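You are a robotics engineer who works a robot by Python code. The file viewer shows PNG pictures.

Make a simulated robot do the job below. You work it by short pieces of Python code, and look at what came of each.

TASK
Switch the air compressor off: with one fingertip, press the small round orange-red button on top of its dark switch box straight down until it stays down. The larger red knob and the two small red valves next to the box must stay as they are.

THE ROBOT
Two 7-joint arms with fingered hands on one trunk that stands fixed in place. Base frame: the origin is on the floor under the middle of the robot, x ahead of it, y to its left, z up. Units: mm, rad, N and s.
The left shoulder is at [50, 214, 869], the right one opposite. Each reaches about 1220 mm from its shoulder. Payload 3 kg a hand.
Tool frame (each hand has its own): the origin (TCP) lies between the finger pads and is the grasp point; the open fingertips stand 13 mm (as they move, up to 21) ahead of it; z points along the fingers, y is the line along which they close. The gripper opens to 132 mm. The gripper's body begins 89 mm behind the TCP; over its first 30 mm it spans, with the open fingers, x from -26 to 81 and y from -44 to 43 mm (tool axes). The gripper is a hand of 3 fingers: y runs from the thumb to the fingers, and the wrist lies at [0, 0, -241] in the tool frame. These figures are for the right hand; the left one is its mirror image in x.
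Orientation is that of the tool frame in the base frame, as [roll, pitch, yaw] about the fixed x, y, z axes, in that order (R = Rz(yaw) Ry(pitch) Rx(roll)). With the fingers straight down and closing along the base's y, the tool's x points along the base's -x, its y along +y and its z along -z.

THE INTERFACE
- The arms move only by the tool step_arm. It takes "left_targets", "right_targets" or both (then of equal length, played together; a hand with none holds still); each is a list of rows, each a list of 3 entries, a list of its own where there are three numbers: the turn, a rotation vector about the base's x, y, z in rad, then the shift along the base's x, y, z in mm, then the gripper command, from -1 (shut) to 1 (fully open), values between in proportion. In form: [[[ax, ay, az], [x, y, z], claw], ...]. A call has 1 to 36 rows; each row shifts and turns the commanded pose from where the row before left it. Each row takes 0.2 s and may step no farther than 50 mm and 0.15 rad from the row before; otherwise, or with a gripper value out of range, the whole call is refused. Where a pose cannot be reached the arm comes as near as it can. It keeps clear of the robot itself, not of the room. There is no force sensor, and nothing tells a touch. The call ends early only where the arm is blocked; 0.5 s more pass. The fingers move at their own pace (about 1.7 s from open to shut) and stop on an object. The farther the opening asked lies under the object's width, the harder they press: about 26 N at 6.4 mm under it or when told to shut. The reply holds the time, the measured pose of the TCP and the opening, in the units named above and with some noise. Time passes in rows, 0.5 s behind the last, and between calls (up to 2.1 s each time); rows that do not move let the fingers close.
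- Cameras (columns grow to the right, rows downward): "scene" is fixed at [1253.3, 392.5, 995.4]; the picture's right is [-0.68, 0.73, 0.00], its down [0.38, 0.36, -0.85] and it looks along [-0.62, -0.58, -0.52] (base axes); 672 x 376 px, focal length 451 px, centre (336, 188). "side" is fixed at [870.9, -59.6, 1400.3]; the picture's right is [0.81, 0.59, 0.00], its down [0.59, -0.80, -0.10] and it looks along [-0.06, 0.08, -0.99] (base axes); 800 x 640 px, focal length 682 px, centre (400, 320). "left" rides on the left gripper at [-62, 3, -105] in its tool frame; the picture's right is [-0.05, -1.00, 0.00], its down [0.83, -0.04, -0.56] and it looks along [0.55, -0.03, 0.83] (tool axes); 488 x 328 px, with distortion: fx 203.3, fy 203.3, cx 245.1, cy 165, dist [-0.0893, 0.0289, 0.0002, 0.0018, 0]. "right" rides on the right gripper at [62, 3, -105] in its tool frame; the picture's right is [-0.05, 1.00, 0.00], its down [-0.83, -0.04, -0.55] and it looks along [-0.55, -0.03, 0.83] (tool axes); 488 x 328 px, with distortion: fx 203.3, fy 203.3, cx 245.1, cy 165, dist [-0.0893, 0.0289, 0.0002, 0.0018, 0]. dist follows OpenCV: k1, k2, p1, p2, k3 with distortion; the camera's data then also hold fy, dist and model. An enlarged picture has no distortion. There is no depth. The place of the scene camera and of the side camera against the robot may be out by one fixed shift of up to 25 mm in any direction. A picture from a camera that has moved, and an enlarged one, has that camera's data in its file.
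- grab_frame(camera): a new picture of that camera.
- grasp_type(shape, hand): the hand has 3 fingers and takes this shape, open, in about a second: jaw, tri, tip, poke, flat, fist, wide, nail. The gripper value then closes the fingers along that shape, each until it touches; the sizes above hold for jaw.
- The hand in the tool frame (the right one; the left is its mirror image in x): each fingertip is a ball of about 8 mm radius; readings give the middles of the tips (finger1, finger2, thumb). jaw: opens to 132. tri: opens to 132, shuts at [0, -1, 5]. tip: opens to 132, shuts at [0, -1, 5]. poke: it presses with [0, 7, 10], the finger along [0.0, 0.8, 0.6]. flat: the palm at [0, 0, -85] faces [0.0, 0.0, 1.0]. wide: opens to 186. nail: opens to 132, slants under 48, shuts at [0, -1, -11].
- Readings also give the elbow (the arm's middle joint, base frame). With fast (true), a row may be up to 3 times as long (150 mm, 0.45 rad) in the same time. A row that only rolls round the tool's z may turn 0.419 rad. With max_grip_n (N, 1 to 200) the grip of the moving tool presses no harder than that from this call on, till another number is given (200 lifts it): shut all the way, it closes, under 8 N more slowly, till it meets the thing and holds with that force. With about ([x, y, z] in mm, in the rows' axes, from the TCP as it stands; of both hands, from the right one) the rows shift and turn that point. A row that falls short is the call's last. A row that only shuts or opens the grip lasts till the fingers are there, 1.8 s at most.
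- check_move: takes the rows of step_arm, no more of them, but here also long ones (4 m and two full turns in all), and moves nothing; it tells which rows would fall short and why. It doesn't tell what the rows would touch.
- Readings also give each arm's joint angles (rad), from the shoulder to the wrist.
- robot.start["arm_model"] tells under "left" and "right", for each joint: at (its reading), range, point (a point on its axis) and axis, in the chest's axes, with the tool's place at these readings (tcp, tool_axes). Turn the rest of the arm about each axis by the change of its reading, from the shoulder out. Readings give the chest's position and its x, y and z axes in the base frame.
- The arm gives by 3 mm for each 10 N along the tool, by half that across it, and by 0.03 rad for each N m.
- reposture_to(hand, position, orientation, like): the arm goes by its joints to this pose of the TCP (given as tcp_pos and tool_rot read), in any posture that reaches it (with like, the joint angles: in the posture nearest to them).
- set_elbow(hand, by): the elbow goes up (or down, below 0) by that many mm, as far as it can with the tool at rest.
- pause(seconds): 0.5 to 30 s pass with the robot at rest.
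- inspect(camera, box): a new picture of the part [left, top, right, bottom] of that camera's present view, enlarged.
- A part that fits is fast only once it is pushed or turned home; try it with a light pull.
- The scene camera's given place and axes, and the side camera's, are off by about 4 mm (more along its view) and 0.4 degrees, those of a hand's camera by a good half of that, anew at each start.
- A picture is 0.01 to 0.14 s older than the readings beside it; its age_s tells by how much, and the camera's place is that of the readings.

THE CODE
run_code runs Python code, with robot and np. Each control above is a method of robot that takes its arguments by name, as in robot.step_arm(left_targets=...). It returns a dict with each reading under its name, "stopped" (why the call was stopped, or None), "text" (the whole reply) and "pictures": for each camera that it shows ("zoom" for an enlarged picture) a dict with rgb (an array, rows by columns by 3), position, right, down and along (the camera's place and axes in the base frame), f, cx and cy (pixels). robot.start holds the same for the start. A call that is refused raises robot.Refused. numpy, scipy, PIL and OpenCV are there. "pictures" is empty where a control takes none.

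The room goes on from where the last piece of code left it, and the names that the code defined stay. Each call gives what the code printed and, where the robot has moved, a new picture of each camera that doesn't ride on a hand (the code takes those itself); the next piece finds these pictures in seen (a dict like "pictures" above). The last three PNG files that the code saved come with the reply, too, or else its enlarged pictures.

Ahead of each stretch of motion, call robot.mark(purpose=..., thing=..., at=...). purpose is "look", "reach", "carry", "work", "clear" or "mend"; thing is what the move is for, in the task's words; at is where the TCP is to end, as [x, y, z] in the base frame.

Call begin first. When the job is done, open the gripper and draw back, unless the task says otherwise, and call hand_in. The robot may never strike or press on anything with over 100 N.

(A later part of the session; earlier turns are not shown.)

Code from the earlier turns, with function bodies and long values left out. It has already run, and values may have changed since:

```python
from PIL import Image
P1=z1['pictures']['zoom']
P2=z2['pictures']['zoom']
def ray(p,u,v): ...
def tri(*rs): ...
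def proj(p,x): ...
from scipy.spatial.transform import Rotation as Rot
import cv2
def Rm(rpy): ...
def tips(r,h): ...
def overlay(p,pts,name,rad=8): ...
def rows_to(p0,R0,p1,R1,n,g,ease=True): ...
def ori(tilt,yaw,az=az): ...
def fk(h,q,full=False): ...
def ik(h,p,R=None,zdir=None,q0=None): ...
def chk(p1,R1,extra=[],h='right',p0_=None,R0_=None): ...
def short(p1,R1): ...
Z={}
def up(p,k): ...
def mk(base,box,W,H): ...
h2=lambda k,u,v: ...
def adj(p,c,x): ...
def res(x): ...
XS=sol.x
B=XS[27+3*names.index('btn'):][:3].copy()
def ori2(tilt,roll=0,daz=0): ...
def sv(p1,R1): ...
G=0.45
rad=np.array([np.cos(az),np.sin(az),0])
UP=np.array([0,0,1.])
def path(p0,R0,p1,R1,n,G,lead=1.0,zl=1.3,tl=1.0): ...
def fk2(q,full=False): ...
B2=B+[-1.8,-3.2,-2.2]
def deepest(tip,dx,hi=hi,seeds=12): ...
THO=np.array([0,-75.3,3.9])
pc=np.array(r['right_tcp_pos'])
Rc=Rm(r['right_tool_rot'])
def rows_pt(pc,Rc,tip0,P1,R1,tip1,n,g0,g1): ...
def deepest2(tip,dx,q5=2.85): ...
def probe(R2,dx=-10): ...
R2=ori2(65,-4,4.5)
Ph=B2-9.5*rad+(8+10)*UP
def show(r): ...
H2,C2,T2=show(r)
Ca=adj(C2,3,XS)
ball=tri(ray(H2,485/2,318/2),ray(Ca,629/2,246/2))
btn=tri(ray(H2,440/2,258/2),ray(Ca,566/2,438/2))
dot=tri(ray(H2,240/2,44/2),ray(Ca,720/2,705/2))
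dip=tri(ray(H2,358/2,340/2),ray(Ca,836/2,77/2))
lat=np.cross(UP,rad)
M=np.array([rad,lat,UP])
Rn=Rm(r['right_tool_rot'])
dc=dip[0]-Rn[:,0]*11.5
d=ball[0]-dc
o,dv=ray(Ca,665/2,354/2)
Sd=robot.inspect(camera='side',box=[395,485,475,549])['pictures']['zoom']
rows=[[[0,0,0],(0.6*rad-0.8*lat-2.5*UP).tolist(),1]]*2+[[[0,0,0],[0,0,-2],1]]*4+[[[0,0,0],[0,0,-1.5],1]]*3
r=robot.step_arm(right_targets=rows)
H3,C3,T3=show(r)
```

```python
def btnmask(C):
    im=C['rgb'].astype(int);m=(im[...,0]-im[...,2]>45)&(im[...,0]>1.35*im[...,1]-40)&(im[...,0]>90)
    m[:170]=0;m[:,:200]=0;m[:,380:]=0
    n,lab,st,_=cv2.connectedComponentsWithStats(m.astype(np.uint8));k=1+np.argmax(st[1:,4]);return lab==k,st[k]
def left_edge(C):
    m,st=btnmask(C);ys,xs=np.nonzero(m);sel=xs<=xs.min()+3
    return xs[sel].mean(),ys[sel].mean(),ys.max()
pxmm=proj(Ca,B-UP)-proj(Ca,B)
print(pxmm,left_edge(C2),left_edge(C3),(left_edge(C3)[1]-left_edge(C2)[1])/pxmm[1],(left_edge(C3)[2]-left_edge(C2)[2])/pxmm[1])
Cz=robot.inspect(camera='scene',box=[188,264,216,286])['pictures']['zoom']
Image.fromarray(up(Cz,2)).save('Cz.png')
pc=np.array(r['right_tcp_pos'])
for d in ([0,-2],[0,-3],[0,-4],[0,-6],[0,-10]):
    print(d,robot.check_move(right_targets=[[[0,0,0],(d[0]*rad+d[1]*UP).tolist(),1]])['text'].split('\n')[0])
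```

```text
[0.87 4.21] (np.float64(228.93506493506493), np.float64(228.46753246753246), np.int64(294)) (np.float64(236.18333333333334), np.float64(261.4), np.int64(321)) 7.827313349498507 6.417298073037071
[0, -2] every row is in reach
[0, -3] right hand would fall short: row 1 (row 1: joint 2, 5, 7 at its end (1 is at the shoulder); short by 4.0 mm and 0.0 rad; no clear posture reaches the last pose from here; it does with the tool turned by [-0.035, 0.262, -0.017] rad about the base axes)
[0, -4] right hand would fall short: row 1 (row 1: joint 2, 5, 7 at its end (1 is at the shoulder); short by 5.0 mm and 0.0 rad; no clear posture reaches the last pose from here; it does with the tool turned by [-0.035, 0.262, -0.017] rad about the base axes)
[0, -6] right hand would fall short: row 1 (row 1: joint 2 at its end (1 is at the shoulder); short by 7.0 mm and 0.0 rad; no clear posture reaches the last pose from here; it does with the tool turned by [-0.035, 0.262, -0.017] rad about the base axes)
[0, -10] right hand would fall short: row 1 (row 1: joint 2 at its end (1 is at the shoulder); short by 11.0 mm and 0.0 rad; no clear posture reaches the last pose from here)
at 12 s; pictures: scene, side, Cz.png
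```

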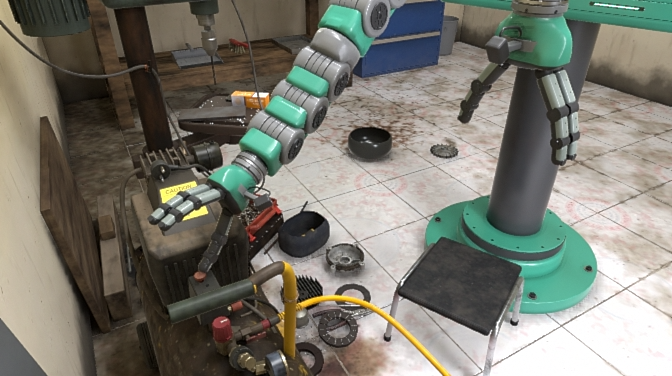

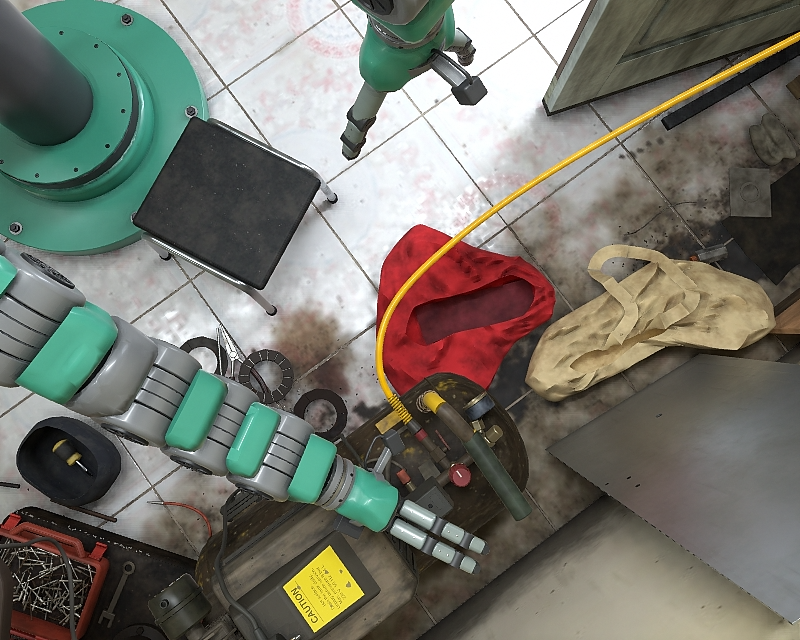

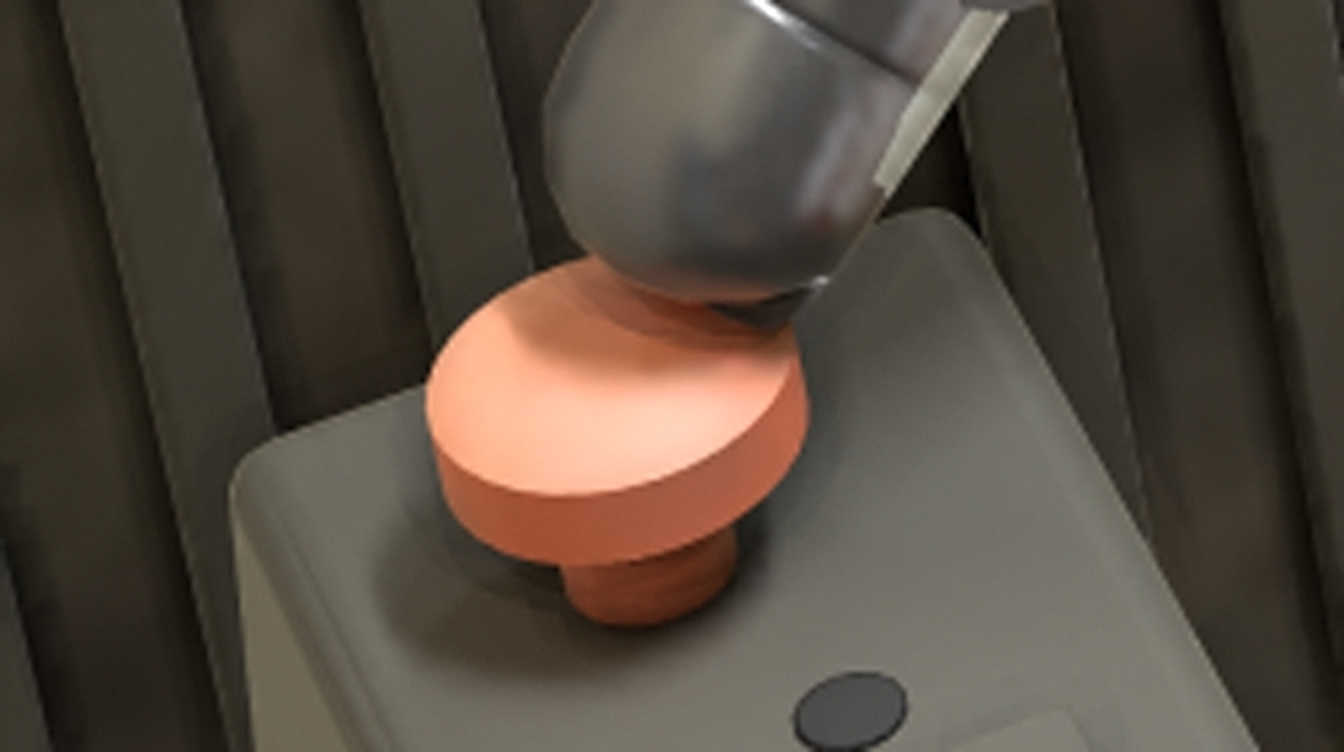

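```python
rows=[[[0,0,0],[0,0,4],1],[[0,0,0],[0,0,7],1],[[0,0,0],(-2*rad+9*UP).tolist(),1],[[0,0,0],(-6*rad+10*UP).tolist(),1]]
robot.mark(purpose='clear',thing='orange-red button on the switch box',at=(pc+np.sum([w[1] for w in rows],0)).round().tolist())
r=robot.step_arm(right_targets=rows)
H4,C4,T4=show(r)
print('button down by',(left_edge(C4)[1]-left_edge(C2)[1])/pxmm[1])
```

```text
None 13.4 [1004.9, -154.6, 569.2] [2.004, 0.064, 1.736] [[12.1, 74.4, 4.4], [-11.8, 74.2, 4.9], [-0.1, -75.0, 4.1]] [-0.225, 0.613, 0.127, 0.143, 2.728, 0.147, -2.84]
thumb [ 978.27 -163.67  499.56] rel [-16.5   -1.19  30.33]
hand: thumb [462.26 339.04] btn [403.01 209.91] scene: thumb [671.32  73.36] btn [568.12 433.93]
button down by 7.877077119277851
at 13 s; pictures: scene, side, H.png, C.png
```

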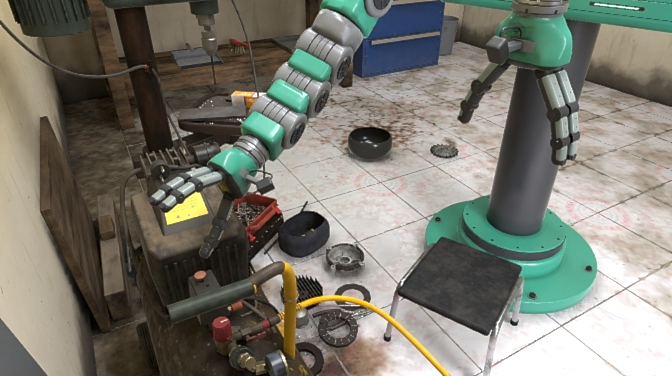

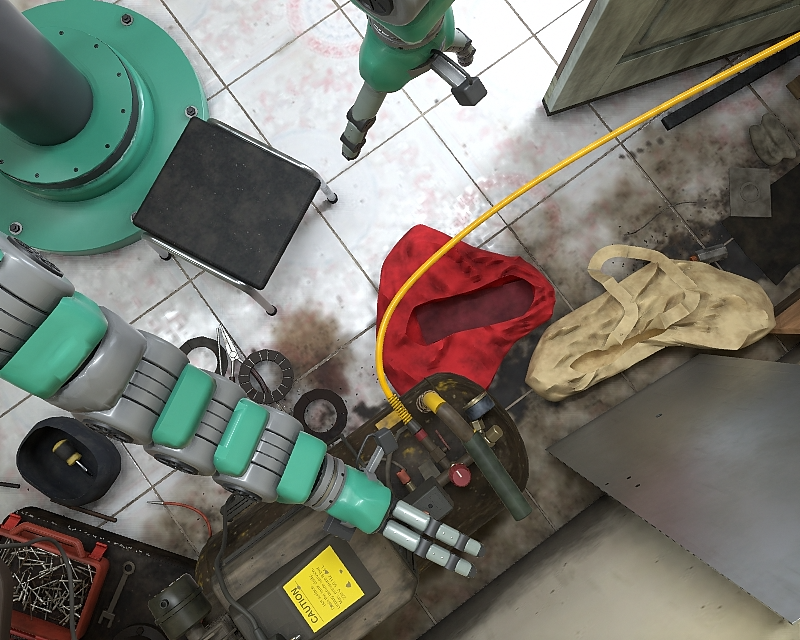

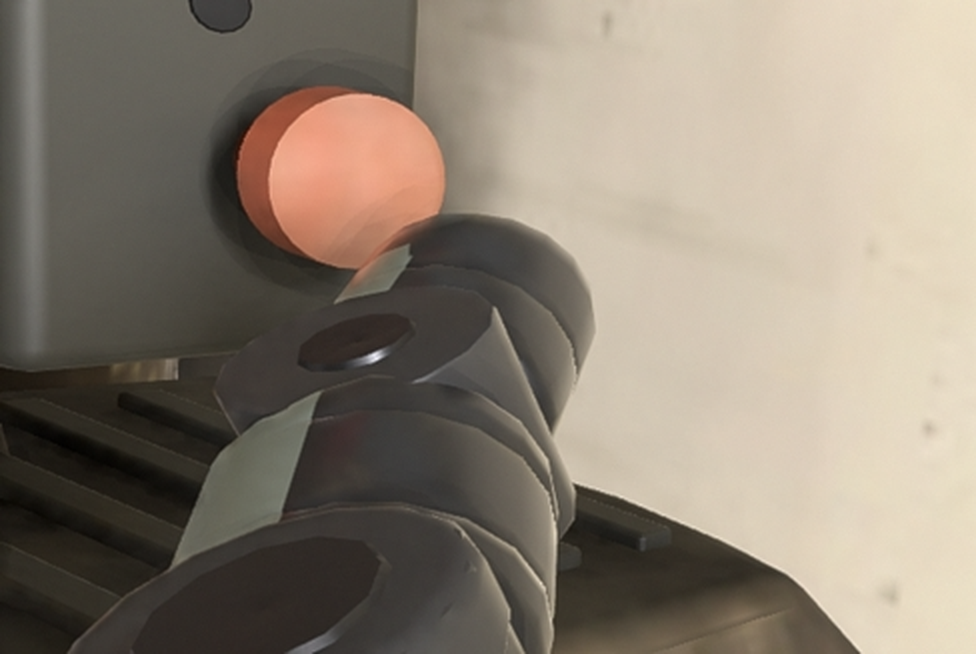

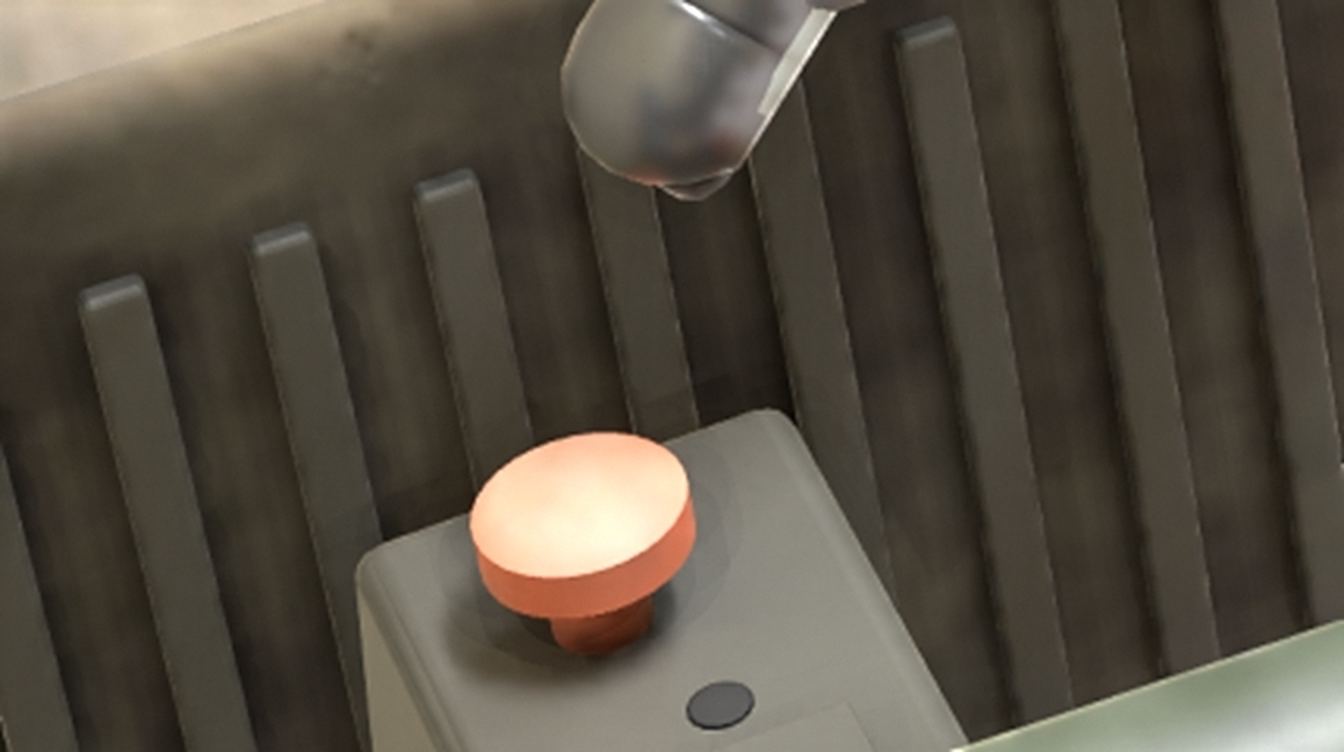

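```python
pc=np.array(r['right_tcp_pos']);Rc=Rm(r['right_tool_rot'])
pe=pc-120*rad+140*UP
rows=rows_to(pc,Rc,pe,Rc,7,1)
t=robot.check_move(right_targets=rows)['text'];print(t)
if t.startswith('every'):
    robot.mark(purpose='clear',thing='orange-red button on the switch box',at=pe.round().tolist())
    r=robot.step_arm(right_targets=rows);print(r['stopped'],r['right_tcp_pos'],r['right_grip_width'])
e1=robot.inspect(camera='scene',box=[150,230,310,376])['pictures']['zoom']
e2=robot.inspect(camera='side',box=[370,420,530,560])['pictures']['zoom']
Image.fromarray(np.vstack([P1['rgb'],e1['rgb']])).save('e1.png');Image.fromarray(np.hstack([P2['rgb'],e2['rgb']])).save('e2.png')
C5=robot.inspect(camera='scene',box=[180,248,230,288])['pictures']['zoom']
print('button down by',(left_edge(C5)[1]-left_edge(C2)[1])/pxmm[1])
```

```text
right hand would fall short: row 7 (row 7: joint 3, 7 at its end (1 is at the shoulder); short by 19.0 mm and 0.0 rad; another posture of the arm reaches the last pose)
right fingertips at the last pose, as now bent (base frame): [[918.0, -141.0, 774.0], [922.0, -164.0, 776.0], [859.0, -171.0, 640.0]]
button down by 7.88314874719455
at 13 s; pictures: scene, side, e1.png, e2.png
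```

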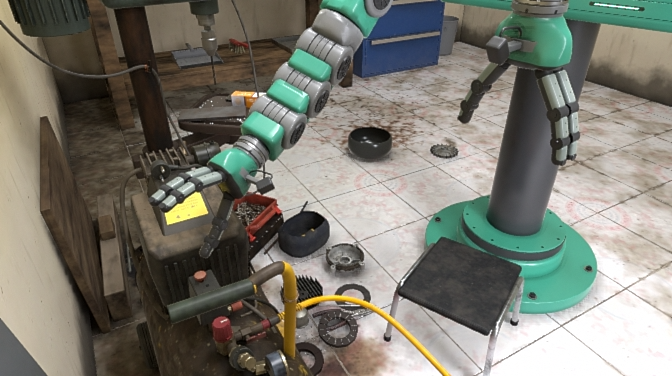

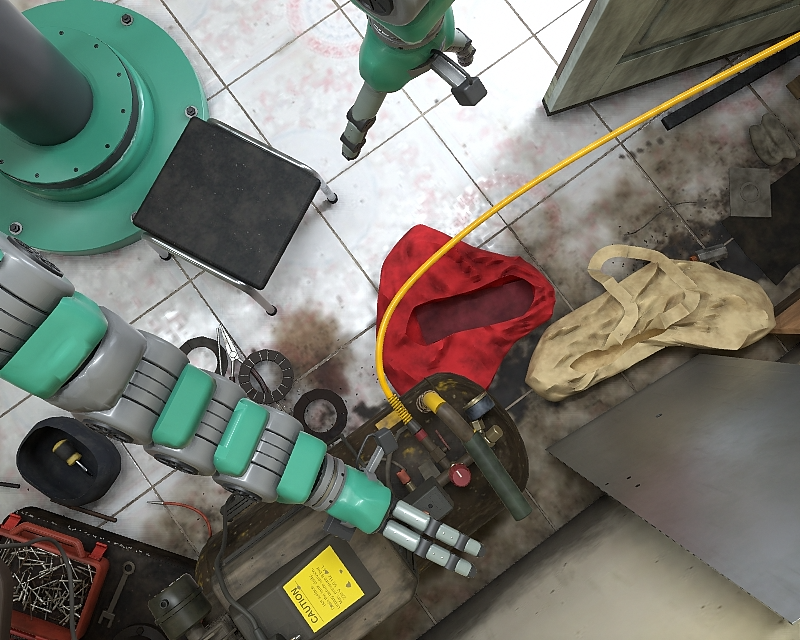

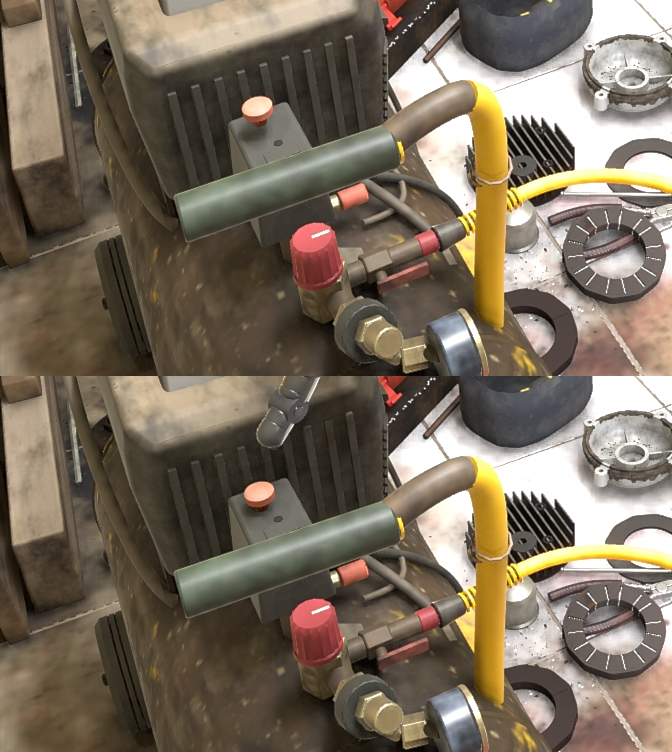

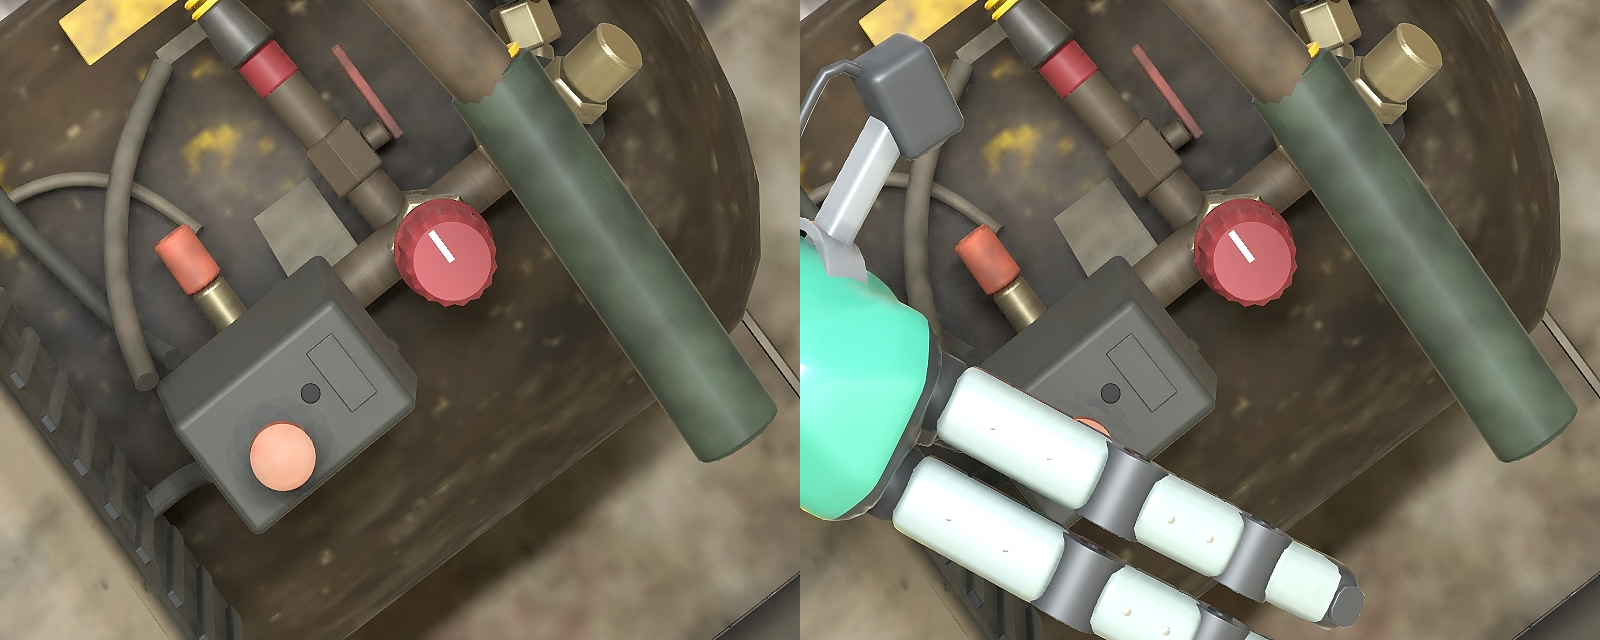

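```python
for back,upz in ((70,150),(50,150),(40,120)):
    pe=pc-back*rad+upz*UP
    rows=rows_to(pc,Rc,pe,Rc,7,1)
    t=robot.check_move(right_targets=rows)['text'];print(back,upz,t)
    if t.startswith('every'):
        robot.mark(purpose='clear',thing='orange-red button on the switch box',at=pe.round().tolist())
        r=robot.step_arm(right_targets=rows);print(r['stopped'],r['right_tcp_pos'],r['right_grip_width'],tips(r,'right'))
        break
e1=robot.inspect(camera='scene',box=[150,230,310,376])['pictures']['zoom']
Image.fromarray(np.vstack([P1['rgb'],e1['rgb']])).save('e1.png')
C5=robot.inspect(camera='scene',box=[180,248,230,288])['pictures']['zoom']
print('button down by',(left_edge(C5)[1]-left_edge(C2)[1])/pxmm[1])
```

```text
70 150 every row is in reach
right fingertips at the last pose, as now bent (base frame): [[968.0, -138.0, 784.0], [972.0, -161.0, 786.0], [909.0, -168.0, 650.0]]
None [936.1, -158.8, 719.1] 131.7 [array([ 968.08, -137.03,  783.94]), array([ 972.42, -160.51,  785.03]), array([ 909.53, -167.77,  649.42])]
button down by 8.001262088474613
at 15 s; pictures: scene, side, e1.png
```

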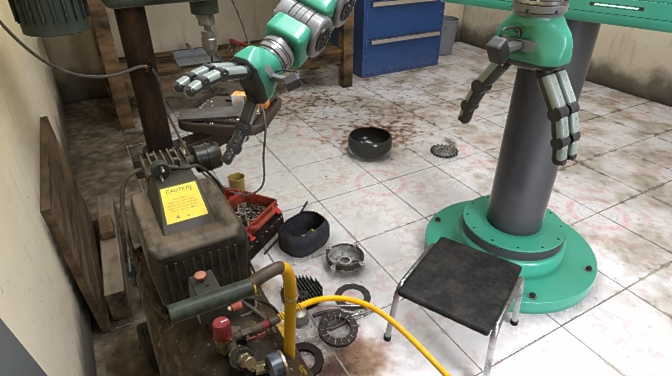

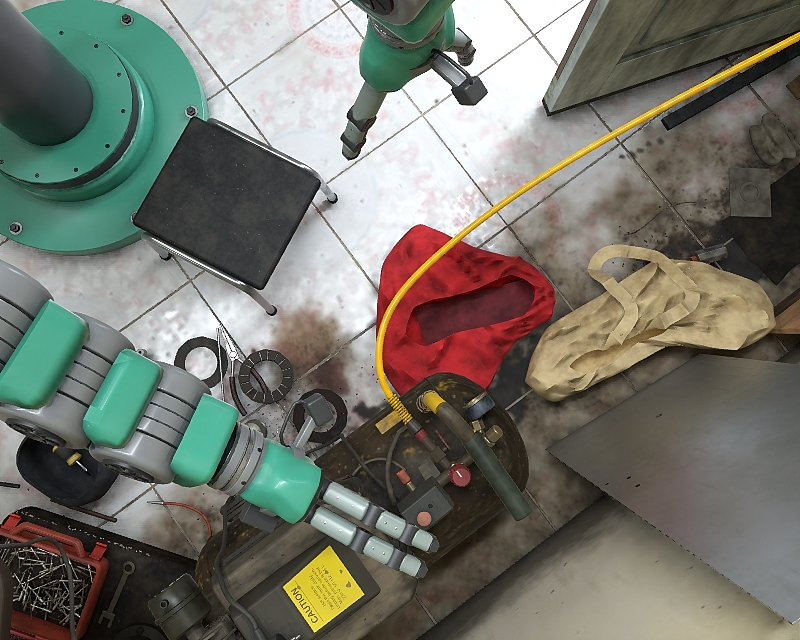

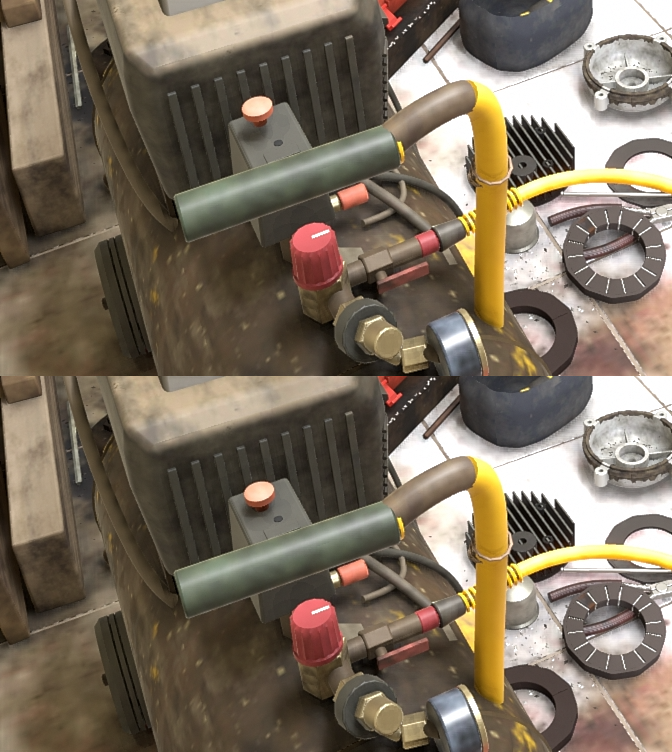

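Request:
hand_in()

```text
Handed in.
```

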